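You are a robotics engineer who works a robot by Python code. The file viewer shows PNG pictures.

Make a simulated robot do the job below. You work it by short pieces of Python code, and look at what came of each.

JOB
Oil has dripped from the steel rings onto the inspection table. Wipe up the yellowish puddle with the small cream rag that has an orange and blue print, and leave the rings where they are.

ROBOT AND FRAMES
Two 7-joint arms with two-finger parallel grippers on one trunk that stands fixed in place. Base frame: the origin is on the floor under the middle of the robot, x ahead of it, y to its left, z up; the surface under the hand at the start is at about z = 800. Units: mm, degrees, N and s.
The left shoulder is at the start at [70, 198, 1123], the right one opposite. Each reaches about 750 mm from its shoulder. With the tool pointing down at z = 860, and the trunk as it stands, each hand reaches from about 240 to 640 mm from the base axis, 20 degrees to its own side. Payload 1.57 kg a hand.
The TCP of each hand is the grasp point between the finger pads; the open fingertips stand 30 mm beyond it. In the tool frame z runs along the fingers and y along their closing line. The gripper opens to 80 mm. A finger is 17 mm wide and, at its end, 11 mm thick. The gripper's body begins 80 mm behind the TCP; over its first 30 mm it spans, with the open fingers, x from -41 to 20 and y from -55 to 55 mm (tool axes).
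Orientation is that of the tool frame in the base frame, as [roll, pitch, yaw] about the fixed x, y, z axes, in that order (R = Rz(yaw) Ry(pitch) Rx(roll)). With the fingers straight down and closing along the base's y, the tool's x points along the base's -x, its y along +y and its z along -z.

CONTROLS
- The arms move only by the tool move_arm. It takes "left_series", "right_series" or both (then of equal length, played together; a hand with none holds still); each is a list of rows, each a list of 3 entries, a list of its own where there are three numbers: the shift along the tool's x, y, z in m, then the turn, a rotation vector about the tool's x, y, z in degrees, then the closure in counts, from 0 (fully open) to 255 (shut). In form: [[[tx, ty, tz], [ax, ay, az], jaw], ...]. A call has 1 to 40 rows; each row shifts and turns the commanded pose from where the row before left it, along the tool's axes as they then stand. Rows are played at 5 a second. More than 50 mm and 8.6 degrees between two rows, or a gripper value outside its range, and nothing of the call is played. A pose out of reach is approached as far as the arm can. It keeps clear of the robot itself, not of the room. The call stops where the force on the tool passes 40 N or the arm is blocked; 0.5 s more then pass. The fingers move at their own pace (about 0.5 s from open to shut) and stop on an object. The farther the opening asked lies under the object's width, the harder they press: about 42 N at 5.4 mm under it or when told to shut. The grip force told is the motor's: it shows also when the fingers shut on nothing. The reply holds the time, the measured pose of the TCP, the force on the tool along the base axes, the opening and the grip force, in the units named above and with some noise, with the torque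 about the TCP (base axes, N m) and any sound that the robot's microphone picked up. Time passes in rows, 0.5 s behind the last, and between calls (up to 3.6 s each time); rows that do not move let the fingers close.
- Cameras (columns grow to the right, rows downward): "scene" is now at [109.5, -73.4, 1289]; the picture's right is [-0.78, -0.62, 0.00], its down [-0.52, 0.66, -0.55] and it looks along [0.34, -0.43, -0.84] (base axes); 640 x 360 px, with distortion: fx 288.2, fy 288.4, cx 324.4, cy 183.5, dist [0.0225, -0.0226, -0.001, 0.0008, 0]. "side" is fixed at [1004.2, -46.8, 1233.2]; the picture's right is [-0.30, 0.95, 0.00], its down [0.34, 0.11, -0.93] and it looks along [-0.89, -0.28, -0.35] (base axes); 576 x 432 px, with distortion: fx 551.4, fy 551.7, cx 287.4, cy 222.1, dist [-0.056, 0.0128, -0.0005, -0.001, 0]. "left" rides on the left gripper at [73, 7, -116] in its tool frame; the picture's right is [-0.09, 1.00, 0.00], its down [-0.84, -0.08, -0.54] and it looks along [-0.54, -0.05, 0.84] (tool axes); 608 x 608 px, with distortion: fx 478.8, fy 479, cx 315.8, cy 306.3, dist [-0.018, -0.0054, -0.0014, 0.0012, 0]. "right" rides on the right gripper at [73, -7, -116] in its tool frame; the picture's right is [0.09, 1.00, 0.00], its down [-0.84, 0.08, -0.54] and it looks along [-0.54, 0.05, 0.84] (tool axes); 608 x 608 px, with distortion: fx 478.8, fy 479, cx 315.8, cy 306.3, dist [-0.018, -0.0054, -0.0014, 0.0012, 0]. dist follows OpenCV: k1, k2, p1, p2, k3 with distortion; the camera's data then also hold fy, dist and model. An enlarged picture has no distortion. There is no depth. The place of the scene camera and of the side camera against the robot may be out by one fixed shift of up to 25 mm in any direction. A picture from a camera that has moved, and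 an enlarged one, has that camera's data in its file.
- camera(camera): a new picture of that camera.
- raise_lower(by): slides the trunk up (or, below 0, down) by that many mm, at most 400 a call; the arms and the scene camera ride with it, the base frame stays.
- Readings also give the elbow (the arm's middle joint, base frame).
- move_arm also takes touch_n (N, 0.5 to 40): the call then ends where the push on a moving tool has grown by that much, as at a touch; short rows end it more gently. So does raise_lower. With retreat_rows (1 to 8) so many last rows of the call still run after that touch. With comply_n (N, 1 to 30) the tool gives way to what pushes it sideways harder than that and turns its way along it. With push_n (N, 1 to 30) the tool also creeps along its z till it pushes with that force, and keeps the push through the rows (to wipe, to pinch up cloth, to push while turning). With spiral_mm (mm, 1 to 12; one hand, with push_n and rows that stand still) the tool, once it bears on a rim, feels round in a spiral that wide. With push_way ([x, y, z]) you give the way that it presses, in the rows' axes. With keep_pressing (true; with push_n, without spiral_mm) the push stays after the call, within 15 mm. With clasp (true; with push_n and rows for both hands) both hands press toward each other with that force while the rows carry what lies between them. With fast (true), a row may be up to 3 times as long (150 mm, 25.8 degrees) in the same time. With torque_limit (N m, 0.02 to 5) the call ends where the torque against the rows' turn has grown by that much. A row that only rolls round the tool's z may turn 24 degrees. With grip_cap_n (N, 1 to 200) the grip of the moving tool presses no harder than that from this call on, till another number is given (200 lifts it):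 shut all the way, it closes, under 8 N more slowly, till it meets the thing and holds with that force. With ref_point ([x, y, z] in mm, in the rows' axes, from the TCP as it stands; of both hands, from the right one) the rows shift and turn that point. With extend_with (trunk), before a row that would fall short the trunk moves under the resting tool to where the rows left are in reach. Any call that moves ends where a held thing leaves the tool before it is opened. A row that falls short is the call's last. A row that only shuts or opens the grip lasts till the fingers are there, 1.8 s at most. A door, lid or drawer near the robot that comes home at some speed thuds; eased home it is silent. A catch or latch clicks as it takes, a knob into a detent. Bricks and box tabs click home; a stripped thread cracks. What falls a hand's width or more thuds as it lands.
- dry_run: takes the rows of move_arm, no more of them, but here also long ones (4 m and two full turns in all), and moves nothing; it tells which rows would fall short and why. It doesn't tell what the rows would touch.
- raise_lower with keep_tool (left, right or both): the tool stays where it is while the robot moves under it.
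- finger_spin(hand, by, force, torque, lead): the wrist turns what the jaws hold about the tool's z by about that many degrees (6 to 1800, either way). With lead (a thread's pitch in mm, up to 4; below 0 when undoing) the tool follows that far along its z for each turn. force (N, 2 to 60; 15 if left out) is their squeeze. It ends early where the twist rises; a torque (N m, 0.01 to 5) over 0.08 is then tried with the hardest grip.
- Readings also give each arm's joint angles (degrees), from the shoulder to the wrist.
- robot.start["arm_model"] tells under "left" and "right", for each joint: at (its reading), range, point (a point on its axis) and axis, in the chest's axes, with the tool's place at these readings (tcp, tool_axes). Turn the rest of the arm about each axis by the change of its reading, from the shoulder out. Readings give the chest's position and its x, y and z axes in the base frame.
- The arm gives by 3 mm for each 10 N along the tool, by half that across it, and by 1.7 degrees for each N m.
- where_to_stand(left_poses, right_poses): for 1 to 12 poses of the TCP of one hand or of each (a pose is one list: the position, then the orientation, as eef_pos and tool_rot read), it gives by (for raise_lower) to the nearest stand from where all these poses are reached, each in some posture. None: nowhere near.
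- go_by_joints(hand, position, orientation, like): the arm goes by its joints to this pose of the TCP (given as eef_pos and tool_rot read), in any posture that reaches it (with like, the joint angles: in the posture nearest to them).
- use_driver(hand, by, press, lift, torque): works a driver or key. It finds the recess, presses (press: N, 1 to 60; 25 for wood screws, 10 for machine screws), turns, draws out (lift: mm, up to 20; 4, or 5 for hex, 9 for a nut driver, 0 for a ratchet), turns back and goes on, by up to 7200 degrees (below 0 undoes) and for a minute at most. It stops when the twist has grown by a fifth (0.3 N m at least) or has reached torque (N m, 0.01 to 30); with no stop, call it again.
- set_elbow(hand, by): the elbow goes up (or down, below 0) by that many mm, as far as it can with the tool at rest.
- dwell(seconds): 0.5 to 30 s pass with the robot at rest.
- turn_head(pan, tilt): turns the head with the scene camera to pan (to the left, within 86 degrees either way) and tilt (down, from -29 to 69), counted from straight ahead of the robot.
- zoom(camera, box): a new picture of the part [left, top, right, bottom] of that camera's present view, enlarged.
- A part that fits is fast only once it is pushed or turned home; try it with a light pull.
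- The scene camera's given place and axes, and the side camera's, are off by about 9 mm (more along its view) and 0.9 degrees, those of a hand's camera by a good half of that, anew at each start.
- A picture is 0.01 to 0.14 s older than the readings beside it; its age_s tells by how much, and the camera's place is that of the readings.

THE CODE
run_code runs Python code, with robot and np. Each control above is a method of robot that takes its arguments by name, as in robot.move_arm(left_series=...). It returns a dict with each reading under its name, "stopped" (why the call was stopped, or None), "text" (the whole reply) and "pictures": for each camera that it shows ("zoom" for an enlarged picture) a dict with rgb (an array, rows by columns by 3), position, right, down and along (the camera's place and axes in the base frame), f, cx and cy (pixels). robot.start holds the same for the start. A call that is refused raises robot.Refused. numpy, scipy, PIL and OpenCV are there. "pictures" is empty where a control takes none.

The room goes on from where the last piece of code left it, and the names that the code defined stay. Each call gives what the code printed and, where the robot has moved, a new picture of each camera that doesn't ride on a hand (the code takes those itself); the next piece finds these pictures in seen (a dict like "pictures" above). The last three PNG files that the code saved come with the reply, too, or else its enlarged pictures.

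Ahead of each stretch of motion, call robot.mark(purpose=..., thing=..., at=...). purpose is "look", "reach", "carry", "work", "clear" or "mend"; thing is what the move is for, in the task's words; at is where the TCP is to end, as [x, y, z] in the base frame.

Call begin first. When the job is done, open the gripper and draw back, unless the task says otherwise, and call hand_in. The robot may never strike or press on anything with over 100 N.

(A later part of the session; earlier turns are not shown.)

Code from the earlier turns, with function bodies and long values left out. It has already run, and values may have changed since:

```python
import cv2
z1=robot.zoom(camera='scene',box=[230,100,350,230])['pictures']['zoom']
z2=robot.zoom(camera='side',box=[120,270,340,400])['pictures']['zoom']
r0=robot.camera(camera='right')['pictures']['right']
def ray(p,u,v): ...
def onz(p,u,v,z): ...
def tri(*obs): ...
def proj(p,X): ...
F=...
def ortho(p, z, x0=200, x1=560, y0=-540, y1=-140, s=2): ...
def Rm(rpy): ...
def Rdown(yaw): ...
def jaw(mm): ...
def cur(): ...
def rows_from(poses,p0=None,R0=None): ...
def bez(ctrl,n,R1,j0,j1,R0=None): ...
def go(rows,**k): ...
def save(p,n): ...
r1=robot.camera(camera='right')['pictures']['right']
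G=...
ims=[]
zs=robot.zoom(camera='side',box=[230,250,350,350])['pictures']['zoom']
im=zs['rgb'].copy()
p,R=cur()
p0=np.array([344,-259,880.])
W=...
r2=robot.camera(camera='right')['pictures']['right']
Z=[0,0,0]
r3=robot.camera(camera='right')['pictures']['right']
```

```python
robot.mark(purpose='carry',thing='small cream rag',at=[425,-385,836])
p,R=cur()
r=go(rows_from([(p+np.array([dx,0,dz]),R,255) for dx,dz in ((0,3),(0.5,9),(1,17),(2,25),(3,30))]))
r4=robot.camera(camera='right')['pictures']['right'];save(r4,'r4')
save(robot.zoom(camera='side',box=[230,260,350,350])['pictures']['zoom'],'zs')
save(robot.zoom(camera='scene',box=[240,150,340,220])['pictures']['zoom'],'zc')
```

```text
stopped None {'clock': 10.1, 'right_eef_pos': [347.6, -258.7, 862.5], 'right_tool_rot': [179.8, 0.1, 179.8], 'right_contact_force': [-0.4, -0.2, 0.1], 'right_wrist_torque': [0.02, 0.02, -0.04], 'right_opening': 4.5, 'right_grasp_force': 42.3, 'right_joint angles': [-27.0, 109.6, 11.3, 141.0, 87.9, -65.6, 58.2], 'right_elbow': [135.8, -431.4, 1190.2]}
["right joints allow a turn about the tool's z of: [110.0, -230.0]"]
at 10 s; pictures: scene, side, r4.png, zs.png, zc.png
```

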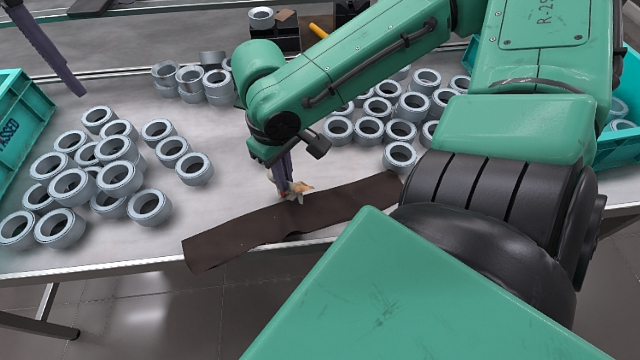

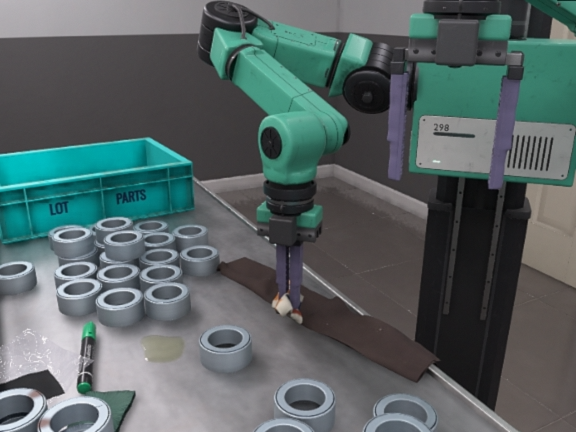

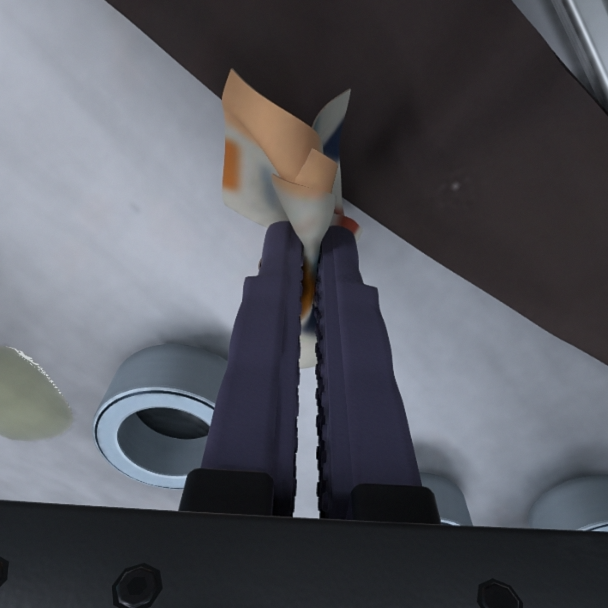

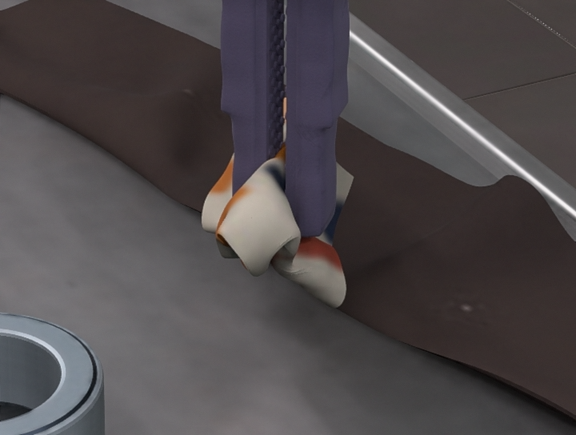

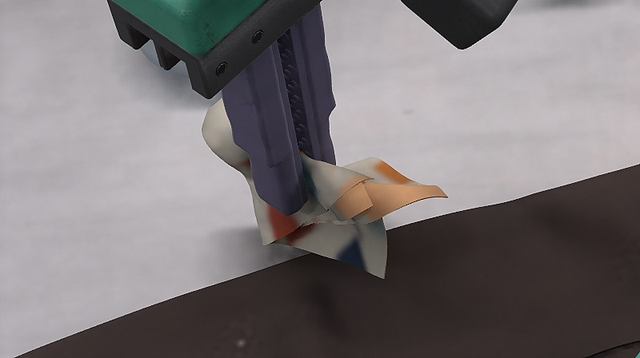

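```python
zs=robot.zoom(camera='side',box=[230,260,350,350])['pictures']['zoom']
zc=robot.zoom(camera='scene',box=[240,150,340,220])['pictures']['zoom']
p,R=cur()
tipL=p+R.apply([0,8,30])
print('tipL',tipL,'side says',onz(zs,310,232,tipL[2]),'scene says',onz(zc,283,200,tipL[2]))
print('hand says near edge',onz(r4,311,224,tipL[2]),'true',p+R.apply([8.5,0,30]))
def mask(pic,z=800,box=(390,530,-480,-340),s=3):
    x0,x1,y0,y1=box
    xs=np.arange(x1,x0,-1/s);ys=np.arange(y1,y0,-1/s)
    X,Y=np.meshgrid(xs,ys,indexing='ij')
    uv=proj(pic,np.stack([X.ravel(),Y.ravel(),np.full(X.size,z)],1)).reshape(X.shape+(2,)).astype(np.float32)
    im=cv2.remap(pic['rgb'],uv[...,0],uv[...,1],cv2.INTER_LINEAR).astype(int)
    m=((im[...,1]-im[...,2])>6)&(im[...,0]>im[...,2])
    m=cv2.morphologyEx(m.astype(np.uint8),cv2.MORPH_CLOSE,np.ones((15,15),np.uint8))
    c=max(cv2.findContours(m,cv2.RETR_EXTERNAL,cv2.CHAIN_APPROX_NONE)[0],key=cv2.contourArea)[:,0]
    return np.stack([xs[c[:,1]],ys[c[:,0]]],1)
for n,pic in (('hand',r0),('scene',z1),('side',z2)):
    c=mask(pic);print(n,c.min(0),c.max(0),c.mean(0))
for n,uv in (('lone',(398,269)),('A',(200,114)),('B',(107,171))): print(n,onz(r0,*uv,830))
print(onz(z1,256,122,830),onz(z1,452,73,830))
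```

```text
tipL [ 347.7 -250.6  832.5] side says [ 330.6 -250.   832.5] scene says [ 347.  -248.3  832.5]
hand says near edge [ 336.  -259.3  832.5] true [ 339.2 -258.6  832.5]
hand [ 425.3 -441.7] [ 485.7 -375.7] [ 451.6 -409.4]
scene [ 426.3 -436.7] [ 489. -367.] [ 455.8 -398.8]
side [ 406.7 -448.3] [ 471. -376.] [ 436.7 -410.1]
lone [ 447.3 -317.2  830. ]
A [ 358.3 -448.4  830. ]
B [ 396.4 -506.3  830. ]
[ 448.8 -309.4  830. ] [ 363.5 -441.7  830. ]
at 10 s; pictures: 040_zoom.png, 041_zoom.png
```

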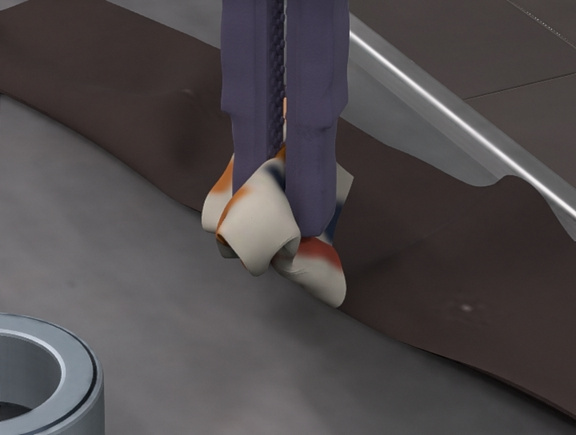

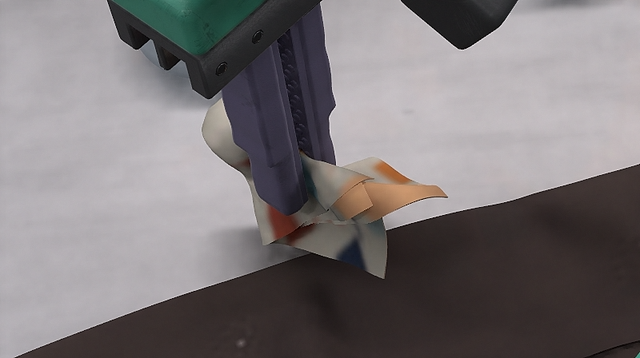

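```python
YAW=-33
robot.mark(purpose='carry',thing='small cream rag',at=[433,-392,850])
r=go(rows_from(bez([(345,-290,915),(405,-385,915),(432,-392,852)],11,Rdown(YAW),255,255)))
r5=robot.camera(camera='right')['pictures']['right'];save(r5,'r5')
save(robot.zoom(camera='side',box=[110,280,270,400])['pictures']['zoom'],'zs')
```

```text
stopped None {'clock': 12.7, 'right_eef_pos': [433.2, -391.4, 851.1], 'right_tool_rot': [-179.9, -0.2, 147.2], 'right_contact_force': [-0.1, -0.2, -0.5], 'right_wrist_torque': [0.03, 0.01, 0.06], 'right_opening': 4.5, 'right_grasp_force': 42.2, 'right_joint angles': [-41.0, 114.9, 19.0, 105.6, 103.0, -62.1, 58.0], 'right_elbow': [163.0, -421.7, 1192.7]}
["right joints allow a turn about the tool's z of: [130.0, -230.0]"]
at 13 s; pictures: scene, side, r5.png, zs.png
```

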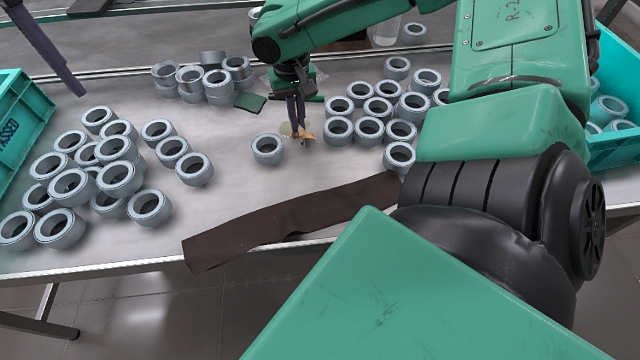

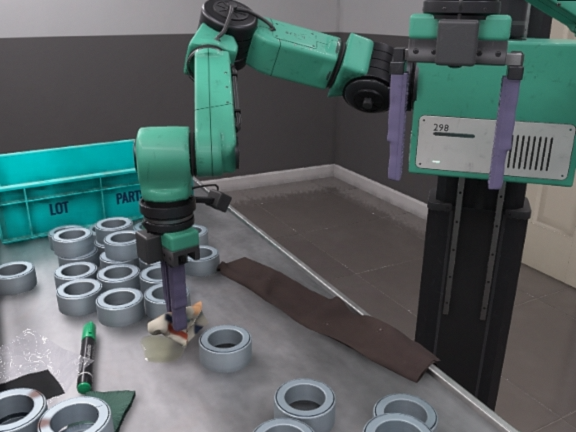

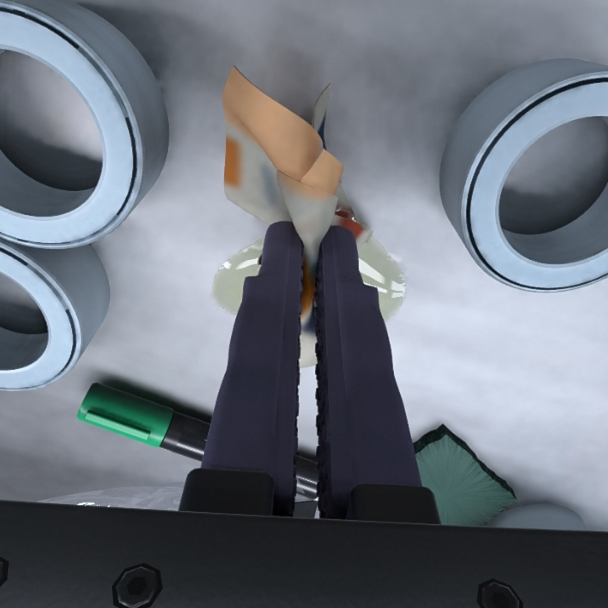

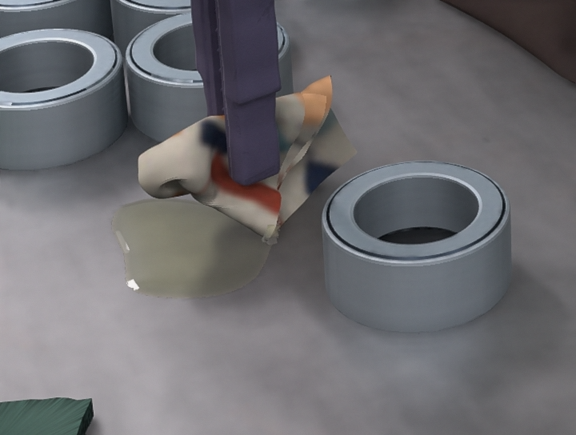

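```python
C=np.array([457,-403.])
c=mask(z1)+np.array([0,-3.5])-C
ang=np.arctan2(c[:,1],c[:,0]);rad=np.linalg.norm(c,axis=1)
from scipy.ndimage import gaussian_filter1d
A=np.linspace(-np.pi,np.pi,360,endpoint=False)
RA=gaussian_filter1d(np.interp(A,ang,rad,period=2*np.pi),8,mode='wrap')
a0=np.radians(165)
t=np.linspace(0,2.7,1500);a=a0+2*np.pi*t
sc=np.interp(t,[0,0.95,1.25,1.95,2.3,2.7],[0.87,0.87,0.55,0.5,0.2,0.0])
rr=np.interp(a,A,RA,period=2*np.pi)*sc
P=C+np.stack([rr*np.cos(a),rr*np.sin(a)],1)
L=np.r_[0,np.cumsum(np.linalg.norm(np.diff(P,axis=0),axis=1))]
Q=np.stack([np.interp(np.linspace(0,L[-1],41),L,P[:,i]) for i in range(2)],1)
print(L[-1],Q[0],[np.linalg.norm(Q-np.array(k),axis=1).min().round() for k in ((451,-312),(363,-445),(401,-503))])
robot.mark(purpose='work',thing='yellowish puddle',at=[457,-403,833])
p0=np.array([432,-392,852.])
W=[((*(p0[:2]+(Q[0]-p0[:2])*min(1,k/6)),852-3*k),Rdown(YAW),255) for k in range(1,10)]
r=go(rows_from(W,p0,Rdown(YAW)),touch_n=3)
zt=r['right_eef_pos'][2]
if r['stopped'] and 826<zt<840 and r['right_opening']>2.5:
    r=go(rows_from([((*q,zt),Rdown(YAW),255) for q in Q[1:]],(*Q[0],zt),Rdown(YAW)),push_n=5)
r6=robot.camera(camera='right')['pictures']['right'];save(r6,'r6')
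save(robot.zoom(camera='side',box=[100,290,260,410])['pictures']['zoom'],'zs')
save(robot.zoom(camera='scene',box=[245,100,345,160])['pictures']['zoom'],'zc')
```

```text
324.48101428985876 [ 430.6 -395.9] [np.float64(64.0), np.float64(76.0), np.float64(81.0)]
stopped stopped in row 8 (right hand): the force on the tool changed by as much as was asked; the commanded pose now lies on the row's line, as far along as the tool got {'clock': 14.8, 'right_eef_pos': [431.1, -395.1, 833.7], 'right_tool_rot': [-179.9, -0.2, 147.3], 'right_contact_force': [-0.4, 0.3, 1.7], 'right_wrist_torque': [0.02, -0.02, 0.09], 'right_opening': 4.5, 'right_grasp_force': 42.2, 'right_joint angles': [-44.6, 115.3, 19.1, 104.2, 102.3, -59.2, 57.4], 'right_elbow': [168.3, -419.0, 1186.6]}
["right joints allow a turn about the tool's z of: [130.0, -230.0]", "stopped in row 8 (right hand): the force on the tool changed by as much as was asked; the commanded pose now lies on the row's line, as far along as the tool got"]
stopped None {'clock': 23.3, 'right_eef_pos': [457.0, -402.7, 833.1], 'right_tool_rot': [-179.7, 0.0, 147.2], 'right_contact_force': [0.8, -1.0, 6.0], 'right_wrist_torque': [-0.05, -0.01, 0.05], 'right_opening': 4.5, 'right_grasp_force': 41.9, 'right_joint angles': [-52.2, 121.5, 24.0, 95.0, 108.7, -57.8, 52.7], 'right_elbow': [195.1, -407.0, 1186.8]}
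["right joints allow a turn about the tool's z of: [130.0, -220.0]"]
at 24 s; pictures: scene, side, r6.png, zs.png, zc.png
```

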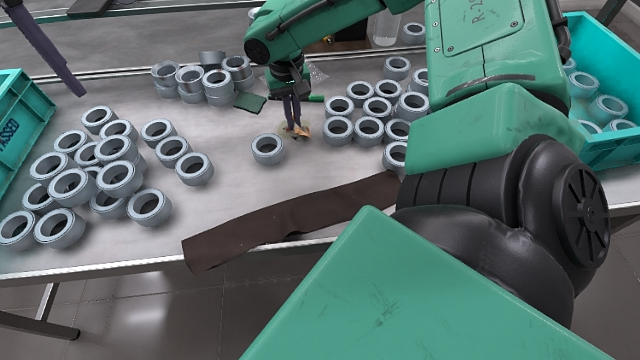

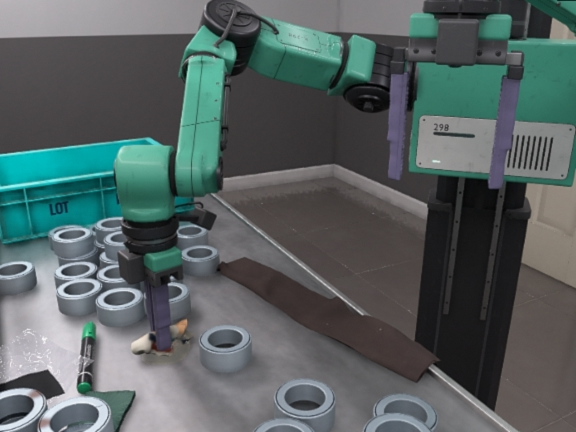

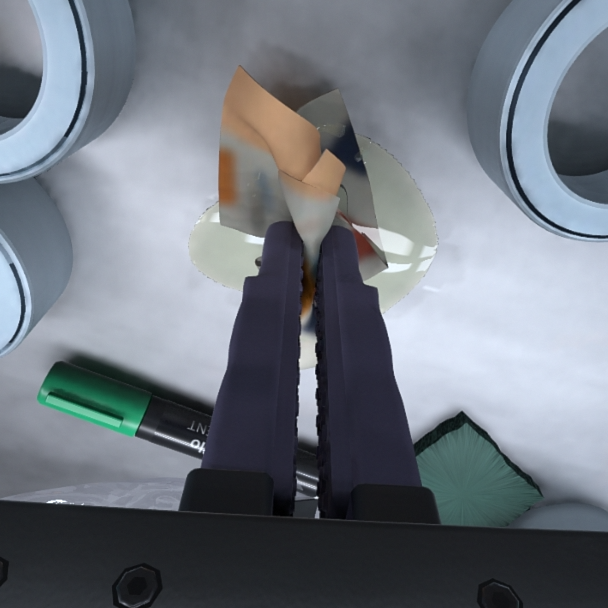

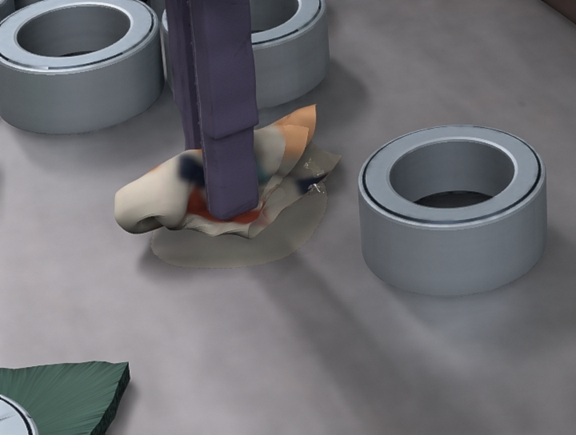

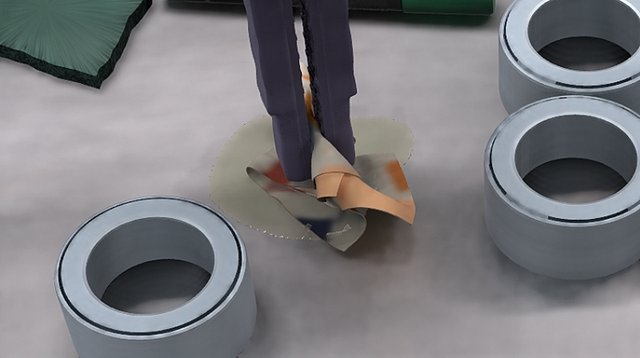

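```python
def samp(pic,X,w=3):
    u,v=proj(pic,np.array(X,float))[0].round().astype(int)
    return pic['rgb'][v-w:v+w+1,u-w:u+w+1].reshape(-1,3).mean(0)
def look():
    a=robot.zoom(camera='scene',box=[245,100,345,160])['pictures']['zoom']
    b=robot.zoom(camera='side',box=[100,290,260,410])['pictures']['zoom']
    h=robot.camera(camera='right')['pictures']['right']
    save(h,'rh');save(b,'zs');save(a,'zc')
    for X in ((470,-376,800),(447,-431,800),(500,-365,800)): print(X,samp(z1,X),samp(a,X))
    return a,b,h
a1,b1,h1=look()
```

```text
(470, -376, 800) [143.2 141.2 122.4] [124.7 122.5 109.8]
(447, -431, 800) [147.6 145.6 128.5] [149.9 147.5 134.6]
(500, -365, 800) [175.8 171.3 174.8] [175.5 170.9 174.7]
at 24 s; pictures: rh.png, zs.png, zc.png
```

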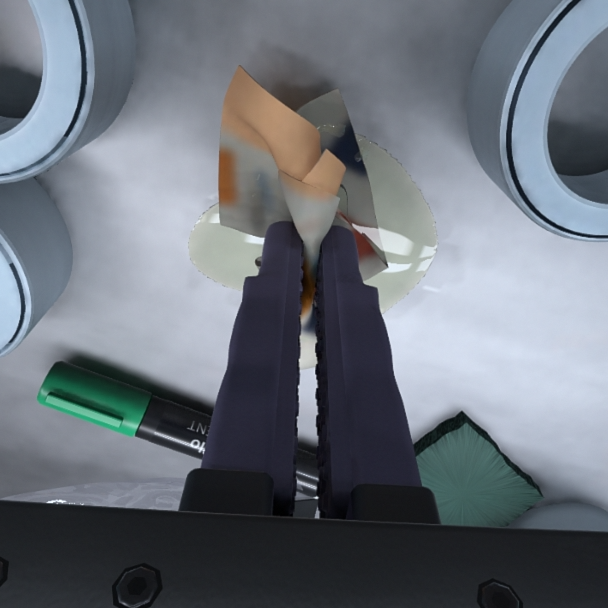

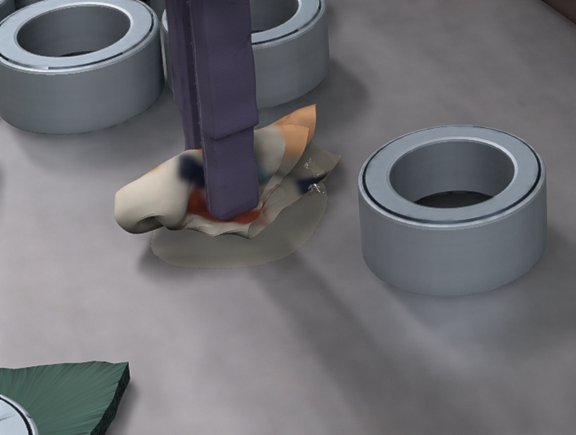

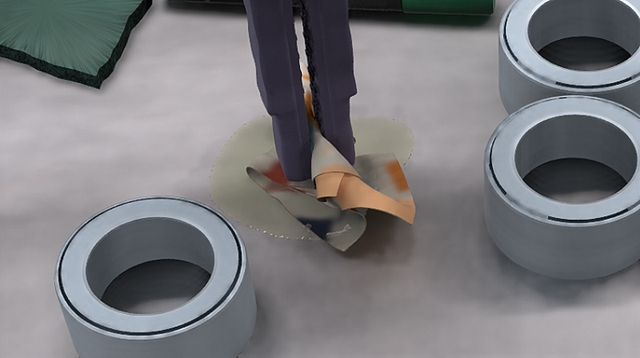

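```python
def loops(ts,scs,a0,n=40):
    t=np.linspace(0,ts[-1],1500);a=np.radians(a0)+2*np.pi*t
    rr=np.interp(a,A,RA,period=2*np.pi)*np.interp(t,ts,scs)
    P=C+np.stack([rr*np.cos(a),rr*np.sin(a)],1)
    L=np.r_[0,np.cumsum(np.linalg.norm(np.diff(P,axis=0),axis=1))]
    return np.stack([np.interp(np.linspace(0,L[-1],n+1),L,P[:,i]) for i in range(2)],1)
def wipe(Q,push):
    return go(rows_from([((*q,833),Rdown(YAW),255) for q in Q[1:]],(*Q[0],833),Rdown(YAW)),push_n=push)
robot.mark(purpose='work',thing='yellowish puddle',at=[457,-403,833])
r=wipe(loops([0,0.4,1.4,2.2,2.8],[0,0.8,0.8,0.45,0],200),4)
a2,b2,h2=look()
```

```text
stopped None {'clock': 32.1, 'right_eef_pos': [458.9, -400.8, 833.3], 'right_tool_rot': [-180.0, -0.1, 147.2], 'right_contact_force': [1.3, 0.6, 3.3], 'right_wrist_torque': [0.04, -0.02, 0.06], 'right_opening': 4.5, 'right_grasp_force': 42.5, 'right_joint angles': [-51.8, 121.9, 23.5, 95.1, 109.4, -57.3, 52.6], 'right_elbow': [197.0, -405.3, 1189.1]}
["right joints allow a turn about the tool's z of: [130.0, -220.0]"]
(470, -376, 800) [143.2 141.2 122.4] [119.9 117.3 106. ]
(447, -431, 800) [147.6 145.6 128.5] [154.4 151.6 138.7]
(500, -365, 800) [175.8 171.3 174.8] [175.2 170.8 174.6]
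at 32 s; pictures: scene, side, rh.png, zs.png, zc.png
```

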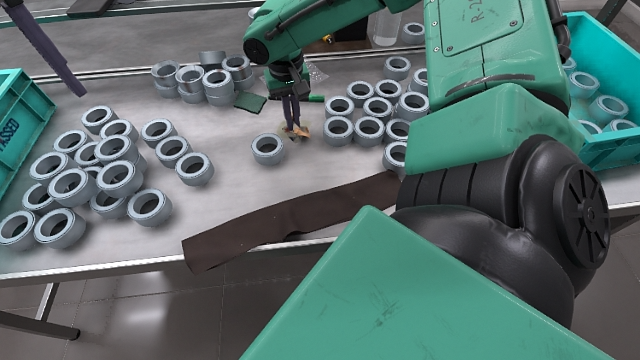

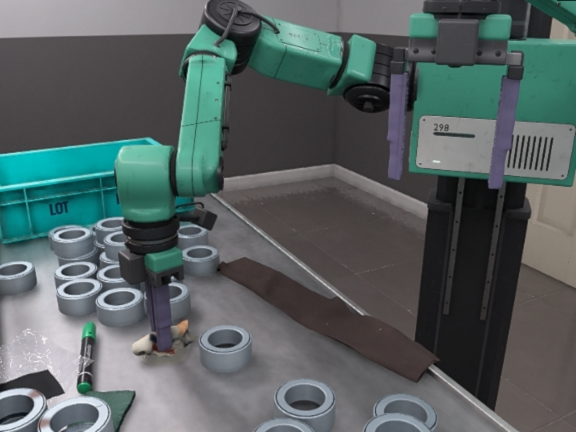

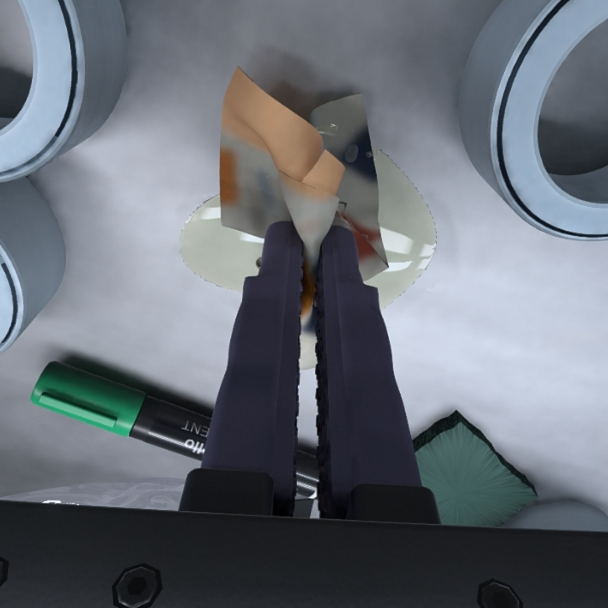

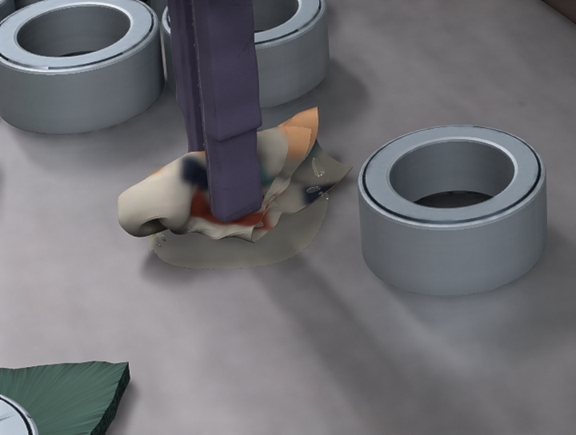

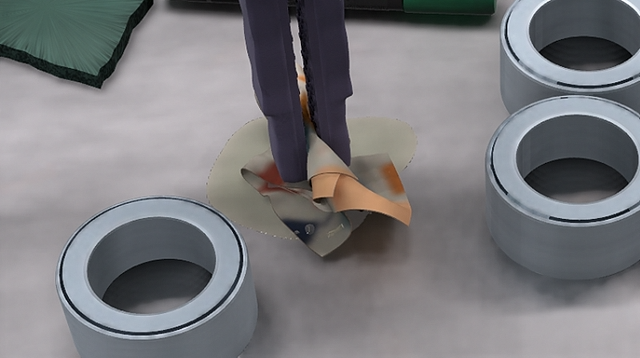

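```python
q1=robot.zoom(camera='right',box=[160,50,460,380])['pictures']['zoom'];save(q1,'q1')
q2=robot.zoom(camera='side',box=[120,310,205,374])['pictures']['zoom'];save(q2,'q2')
def crop(p): return cv2.resize(p['rgb'][40:380,160:460],None,fx=1.5,fy=1.5,interpolation=cv2.INTER_CUBIC)
top=np.hstack([crop(r3),crop(h1),crop(h2)])
bot=np.hstack([ortho(p,800,385,535,-480,-330,3) for p in (z1,a1,a2)])
save(np.vstack([top,bot]),'cmp')
```

```text
at 32 s; pictures: q1.png, q2.png, cmp.png
```

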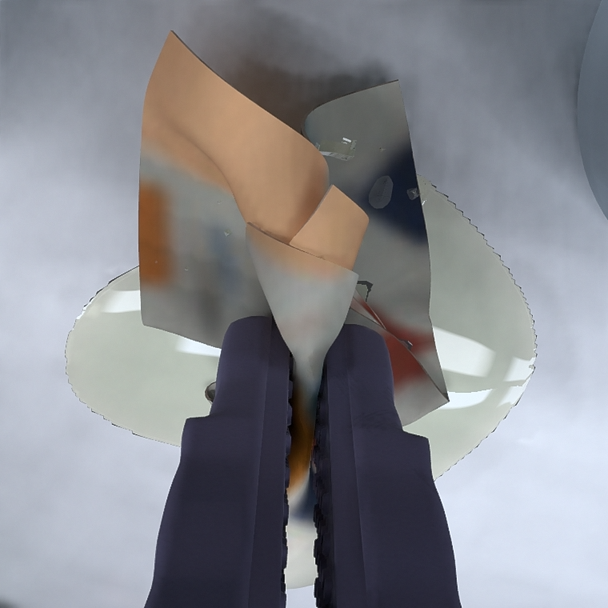

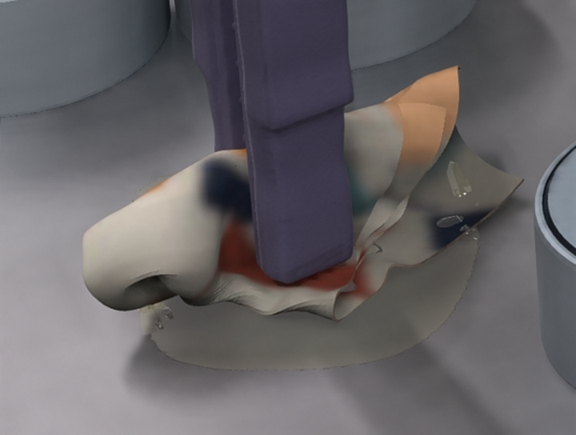

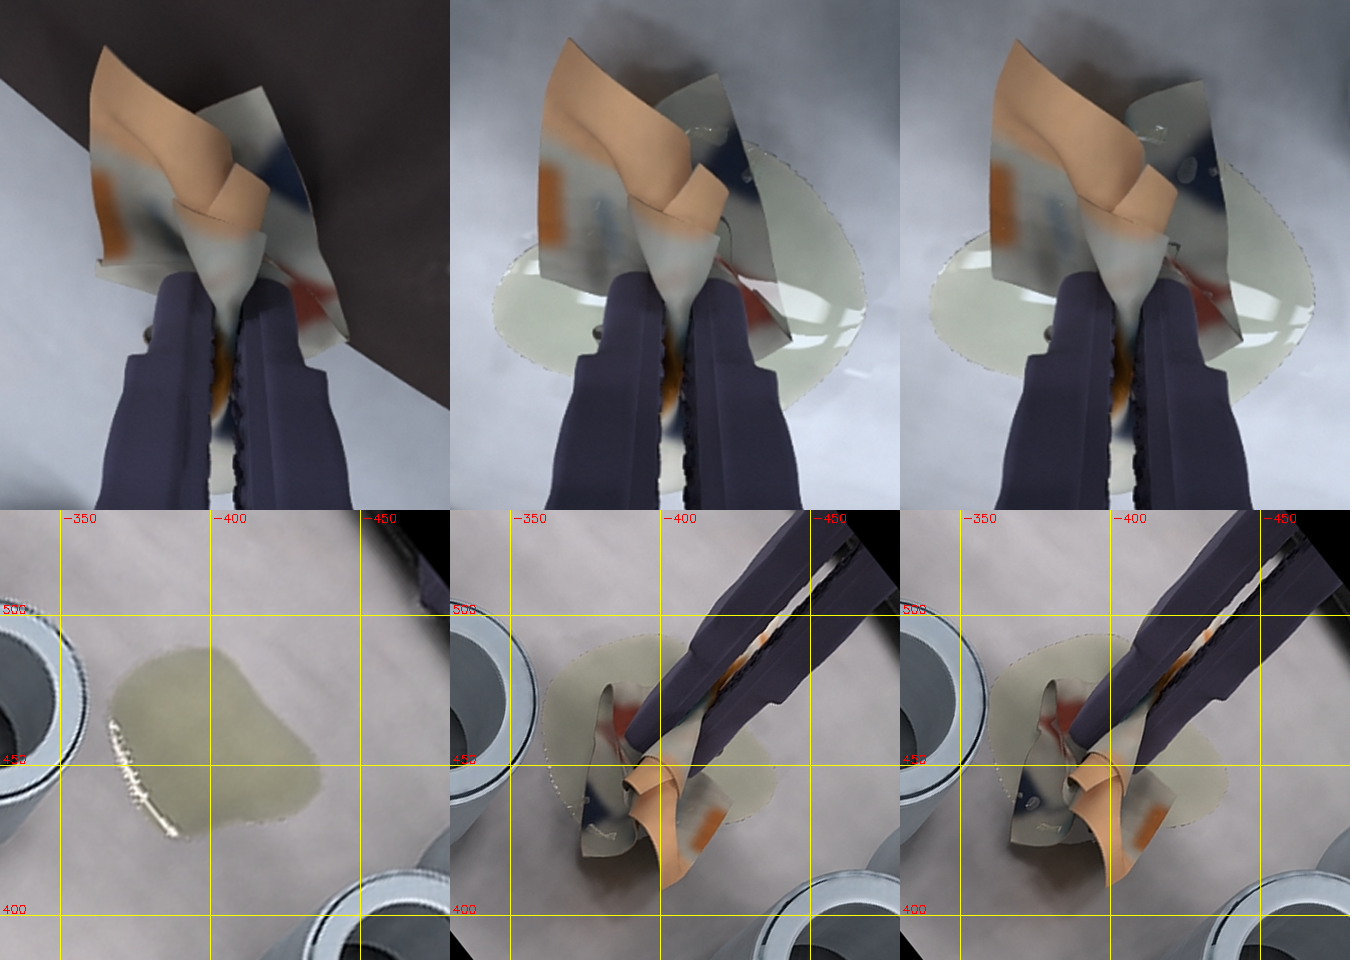

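```python
def omap(pic,z=800,box=(385,535,-480,-330),s=3):
    x0,x1,y0,y1=box
    xs=np.arange(x1,x0,-1/s);ys=np.arange(y1,y0,-1/s)
    X,Y=np.meshgrid(xs,ys,indexing='ij')
    uv=proj(pic,np.stack([X.ravel(),Y.ravel(),np.full(X.size,z)],1)).reshape(X.shape+(2,)).astype(np.float32)
    return cv2.remap(pic['rgb'],uv[...,0],uv[...,1],cv2.INTER_LINEAR).astype(np.float32)
def tint(pic):
    im=cv2.GaussianBlur(omap(pic),(0,0),2)+1
    t=-np.log(im[...,2]/im[...,1]);return t-np.median(t[60:110,80:140])
def tv(t): return cv2.applyColorMap(np.clip(t/0.3*255,0,255).astype(np.uint8),cv2.COLORMAP_TURBO)[...,::-1]
save(np.vstack([np.hstack([tv(tint(p)) for p in row]) for row in ((z1,a1,a2),(r5,h1,h2))]),'cmp')
np.set_printoptions(precision=3,linewidth=200)
for p in (z1,a1,a2): print(tint(p)[int((535-465)*3),80:200:6])
for p in (z1,a1,a2): print(tint(p)[int((535-447)*3),260:350:6])
for p in (r0,r5,h1,h2): print(tint(p)[int((535-447)*3),90:200:6])
```

```text
[-0.054 -0.019 -0.001  0.     0.012  0.053  0.103  0.133  0.154  0.166  0.17   0.172  0.178  0.175  0.179  0.179  0.18   0.18   0.181  0.174]
[-0.062 -0.035  0.052  0.106  0.113  0.117  0.12   0.126  0.127  0.128  0.131  0.132  0.14   0.124  0.198  0.259  0.211 -0.08  -0.234 -0.237]
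[-0.069 -0.003  0.099  0.11   0.116  0.12   0.121  0.116  0.123  0.118  0.132  0.153  0.124  0.181  0.23   0.14  -0.178 -0.253 -0.255 -0.249]
[0.174 0.178 0.175 0.171 0.166 0.163 0.16  0.151 0.133 0.108 0.057 0.012 0.006 0.005 0.006]
[0.117 0.127 0.129 0.125 0.121 0.117 0.117 0.113 0.111 0.107 0.094 0.046 0.008 0.005 0.004]
[0.116 0.117 0.115 0.115 0.112 0.111 0.115 0.111 0.106 0.097 0.093 0.051 0.004 0.005 0.002]
[-0.003 -0.007 -0.006 -0.005 -0.001 -0.007 -0.005 -0.005  0.037  0.097  0.12   0.134  0.14   0.152  0.158  0.16   0.165  0.162  0.164]
[-0.     0.001  0.002  0.001  0.005  0.007  0.065  0.111  0.123  0.1   -0.058 -0.225 -0.239 -0.242 -0.237 -0.236 -0.231 -0.208 -0.181]
[-0.    -0.001  0.003  0.081  0.107  0.112  0.12   0.123  0.123  0.12   0.108  0.098  0.093  0.106  0.14   0.106  0.09   0.097  0.099]
[-0.001  0.009  0.084  0.102  0.108  0.113  0.108  0.095  0.108  0.097  0.093  0.096  0.103  0.12   0.089  0.089  0.099  0.098  0.097]
at 32 s; pictures: cmp.png
```

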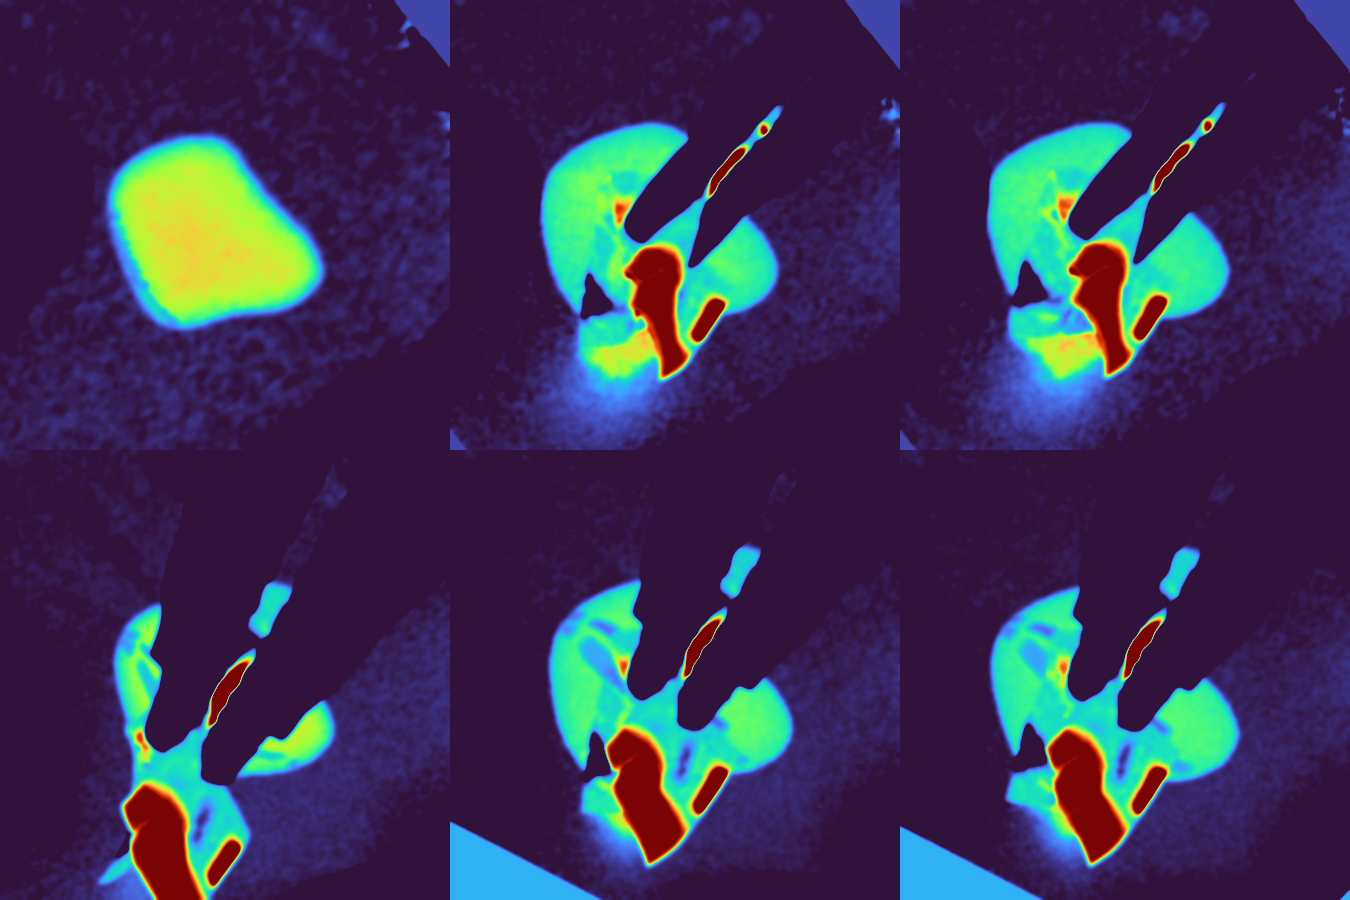

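```python
np.set_printoptions(precision=1)
q3=robot.zoom(camera='right',box=[290,80,450,290])['pictures']['zoom'];save(q3,'q3')
q4=robot.zoom(camera='right',box=[170,130,330,290])['pictures']['zoom'];save(q4,'q4')
q5=robot.zoom(camera='scene',box=[272,114,318,144])['pictures']['zoom'];save(q5,'q5')
print('flap corner',tri((q1,398,80),(a2,324,259)))
print('peach corner',tri((q1,172,31),(a2,408,226)))
print('peach end',tri((q1,143,324),(a2,390,154)))
print('fold end',tri((q1,448,401),(a2,241,170)))
```

```text
flap corner (array([ 419.1, -364.6,  804.2]), [1.4, 1.4])
peach corner (array([ 397.4, -388.3,  817.3]), [1.9, 1.9])
peach end (array([ 434. , -419.9,  805.4]), [1.6, 1.6])
fold end (array([ 475.8, -379.9,  800.5]), [1.5, 1.5])
at 32 s; pictures: q3.png, q4.png, q5.png
```

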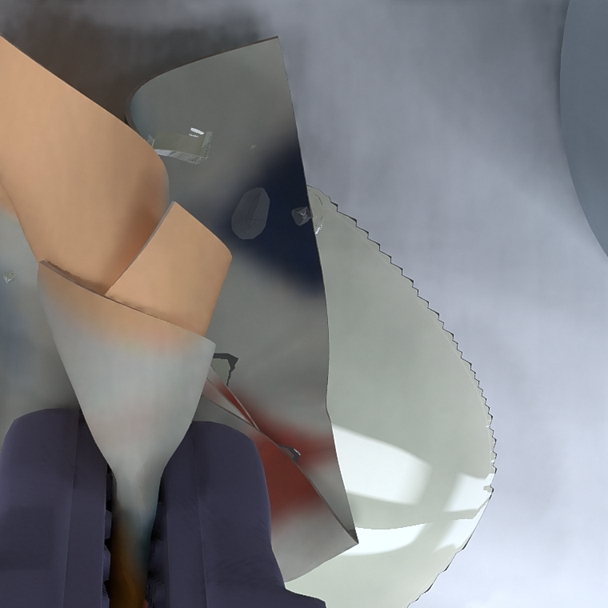

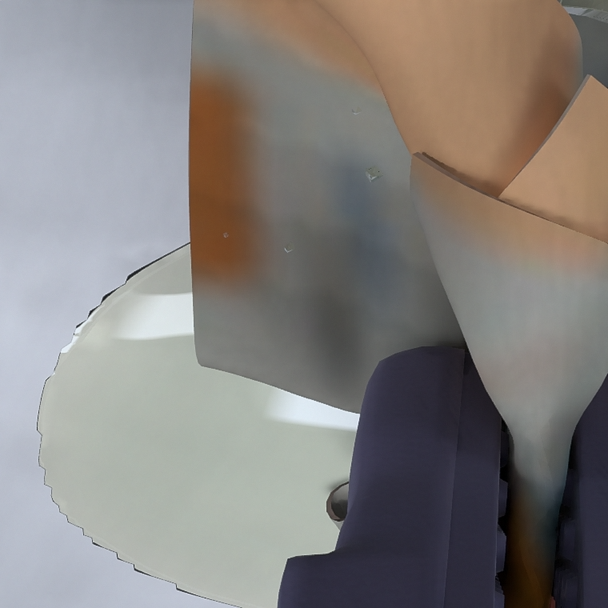

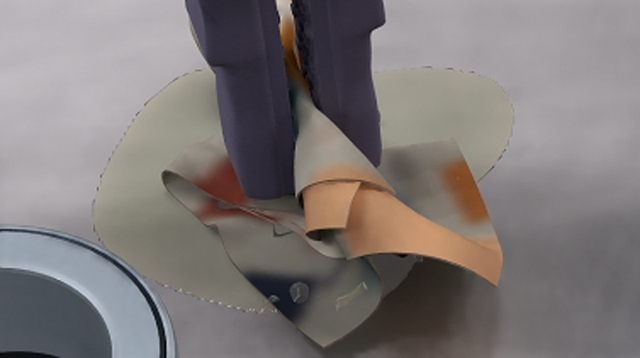

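```python
U=np.array([np.cos(np.radians(YAW)),np.sin(np.radians(YAW))]);V=np.array([-U[1],U[0]])
def poly(uv,n,sm=25):
    P=np.array([C+u*U+v*V for u,v in uv]);L=np.r_[0,np.cumsum(np.linalg.norm(np.diff(P,axis=0),axis=1))]
    return np.stack([np.interp(np.linspace(0,L[-1],n+1),L,P[:,i]) for i in range(2)],1)
Q=poly([(0,0),(-30,12),(-28,24),(30,28),(32,16),(-30,14),(-30,4),(30,4),(0,-12)],26)
print([np.linalg.norm(Q-np.array(k),axis=1).min().round() for k in ((451,-312),(363,-445),(401,-503))])
robot.mark(purpose='work',thing='yellowish puddle',at=[*Q[-1].round(),832])
r=wipe(Q,12)
a3,b3,h3=look()
np.set_printoptions(precision=3)
for p in (a2,a3): print(tint(p)[int((535-465)*3),80:200:6])
for p in (a2,a3): print(tint(p)[int((535-447)*3),260:350:6])
```

```text
[np.float64(57.0), np.float64(93.0), np.float64(103.0)]
stopped None {'clock': 37.8, 'right_eef_pos': [453.7, -412.3, 832.6], 'right_tool_rot': [179.8, 0.3, 147.2], 'right_contact_force': [2.8, 0.1, 11.8], 'right_wrist_torque': [0.07, -0.12, 0.03], 'right_opening': 4.5, 'right_grasp_force': 41.6, 'right_joint angles': [-51.4, 119.6, 23.4, 95.0, 107.8, -57.8, 51.4], 'right_elbow': [191.0, -409.5, 1185.4]}
["right joints allow a turn about the tool's z of: [140.0, -220.0]"]
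(470, -376, 800) [143.2 141.2 122.4] [132.8 131.1 118.1]
(447, -431, 800) [147.6 145.6 128.5] [153.1 150.3 137.8]
(500, -365, 800) [175.8 171.3 174.8] [174.7 170.4 174.1]
[-0.069 -0.003  0.099  0.11   0.116  0.12   0.121  0.116  0.123  0.118  0.132  0.153  0.124  0.181  0.23   0.14  -0.178 -0.253 -0.255 -0.249]
[-0.067 -0.007  0.102  0.115  0.116  0.116  0.116  0.116  0.118  0.119  0.122  0.122  0.126  0.128  0.128  0.123  0.11   0.116  0.152  0.192]
[0.116 0.117 0.115 0.115 0.112 0.111 0.115 0.111 0.106 0.097 0.093 0.051 0.004 0.005 0.002]
[ 0.109  0.055 -0.186 -0.142  0.055  0.108  0.111  0.11   0.103  0.099  0.091  0.036  0.004  0.006  0.005]
at 38 s; pictures: scene, side, rh.png, zs.png, zc.png
```

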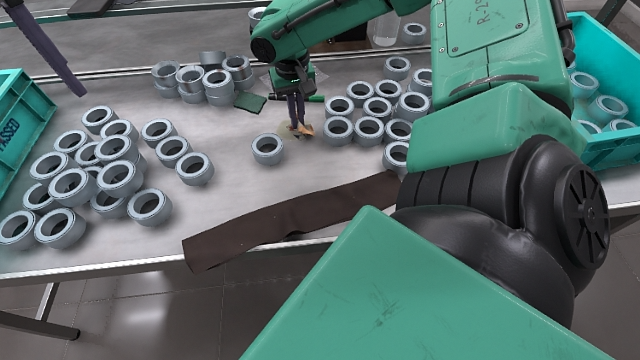

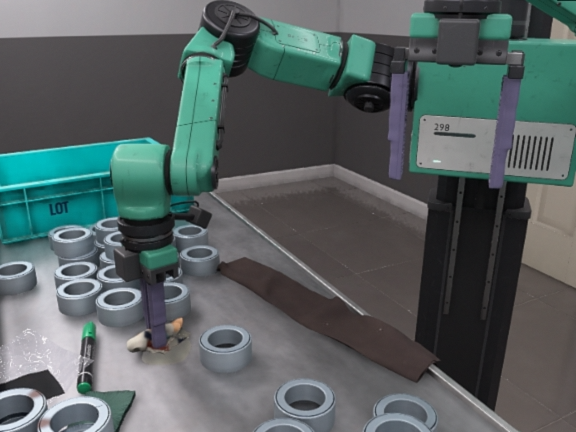

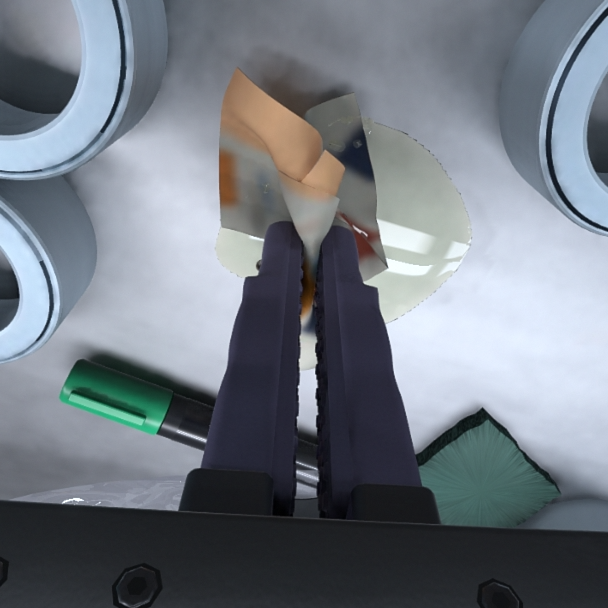

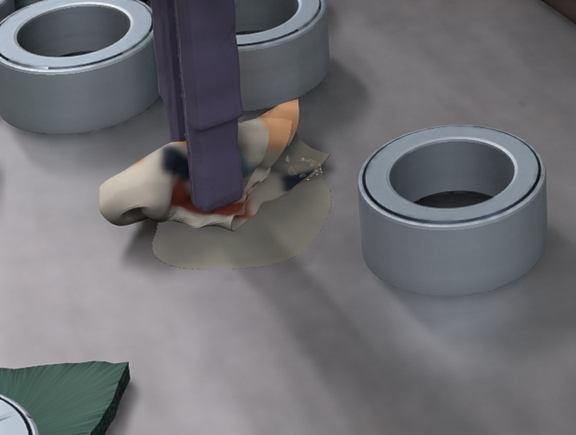

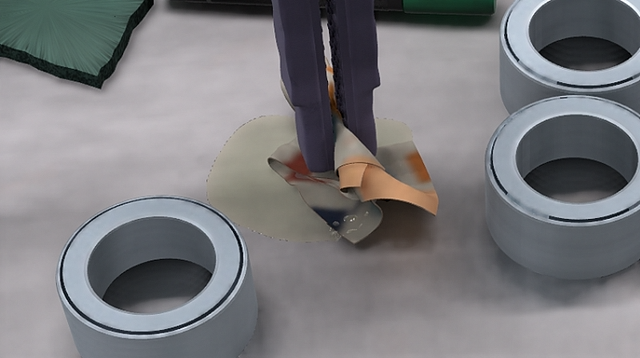

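```python
np.set_printoptions(precision=1)
Q=poly([(0,-12),(5,-3)],8)
robot.mark(purpose='work',thing='yellowish puddle',at=[*Q[-1].round(),833])
J=[255,255,220,190,160,135,110,92]
rows=rows_from([((*q,833),Rdown(YAW),j) for q,j in zip(Q[1:],J)],(*Q[0],833),Rdown(YAW))+[[Z,Z,92]]*2
r=go(rows,push_n=4)
a4,b4,h4=look()
```

```text
stopped None {'clock': 39.9, 'right_eef_pos': [459.6, -407.8, 831.6], 'right_tool_rot': [-180.0, -0.2, 147.4], 'right_contact_force': [-1.4, -0.9, 3.0], 'right_mean force': [-1.0, -0.33, 3.81], 'right_wrist_torque': [0.04, -0.05, 0.01], 'right_opening': 50.8, 'right_grasp_force': 0.1, 'right_joint angles': [-53.4, 121.5, 25.2, 93.1, 109.6, -58.4, 50.9], 'right_elbow': [199.8, -407.1, 1187.3]}
["right joints allow a turn about the tool's z of: [140.0, -220.0]"]
(470, -376, 800) [143.2 141.2 122.4] [64.8 60.7 62.8]
(447, -431, 800) [147.6 145.6 128.5] [66.7 61.5 76.8]
(500, -365, 800) [175.8 171.3 174.8] [174.3 169.8 173.3]
at 40 s; pictures: scene, side, rh.png, zs.png, zc.png
```

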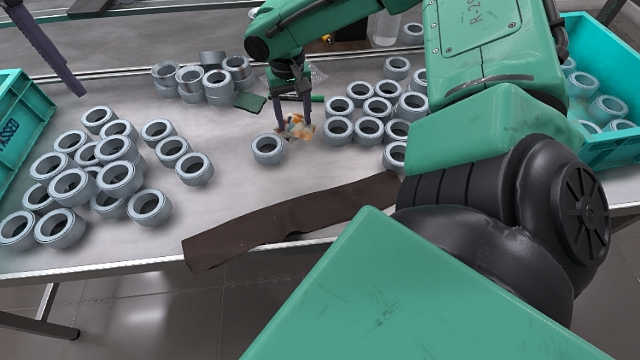

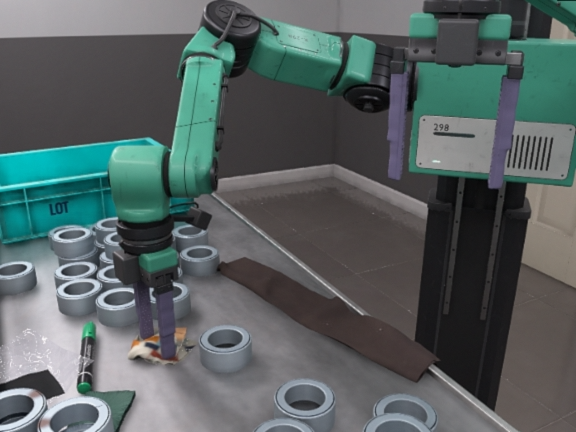

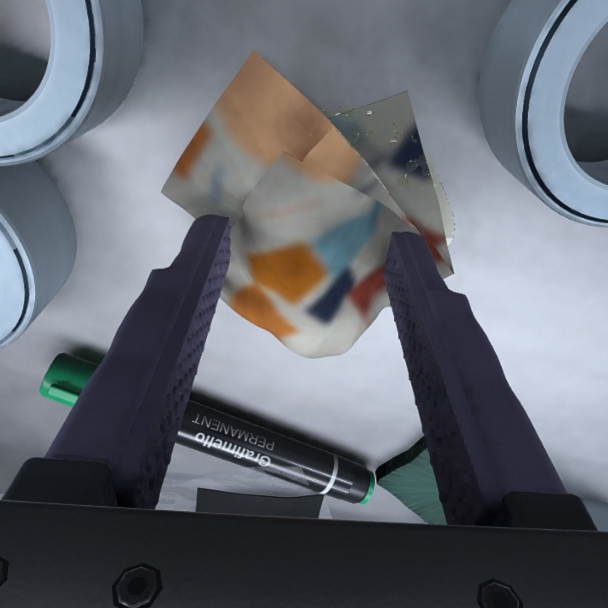

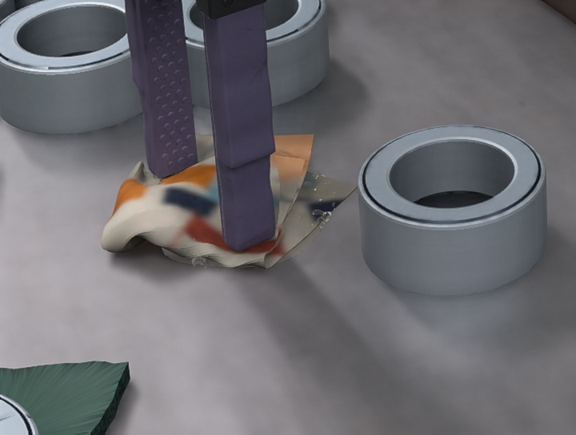

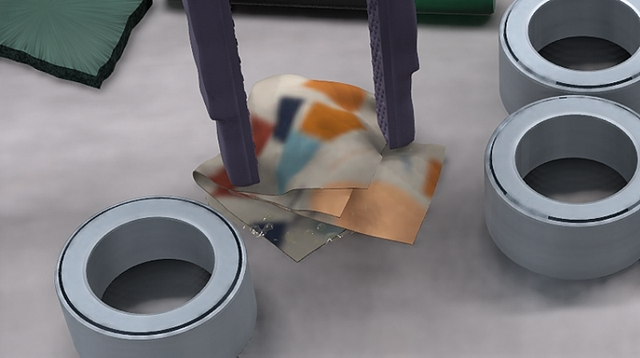

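```python
t=np.linspace(0,3.25,400);a=np.radians(180)+2*np.pi*t
rad=np.interp(t,[0,0.3,2.8,3.25],[0,15,15,20])
uv=np.stack([5+rad*np.cos(a),-3+rad*np.sin(a)],1)
Q=poly(uv,36)
robot.mark(purpose='work',thing='yellowish puddle',at=[*Q[-1].round(),832])
def wipej(Q,push,j):
    return go(rows_from([((*q,833),Rdown(YAW),j) for q in Q[1:]],(*Q[0],833),Rdown(YAW)),push_n=push)
r=wipej(Q,6,92)
a5,b5,h5=look()
```

```text
stopped None {'clock': 47.6, 'right_eef_pos': [448.2, -423.2, 832.1], 'right_tool_rot': [179.7, -0.3, 147.4], 'right_contact_force': [-1.2, 1.1, 5.5], 'right_wrist_torque': [0.16, -0.01, 0.04], 'right_opening': 51.0, 'right_grasp_force': 0.9, 'right_joint angles': [-50.8, 118.3, 22.7, 93.7, 108.7, -58.7, 48.6], 'right_elbow': [185.8, -413.0, 1185.5]}
["right joints allow a turn about the tool's z of: [140.0, -220.0]"]
(470, -376, 800) [143.2 141.2 122.4] [135.5 133.8 120.2]
(447, -431, 800) [147.6 145.6 128.5] [106.4  71.2  46. ]
(500, -365, 800) [175.8 171.3 174.8] [174.1 169.6 173. ]
at 48 s; pictures: scene, side, rh.png, zs.png, zc.png
```

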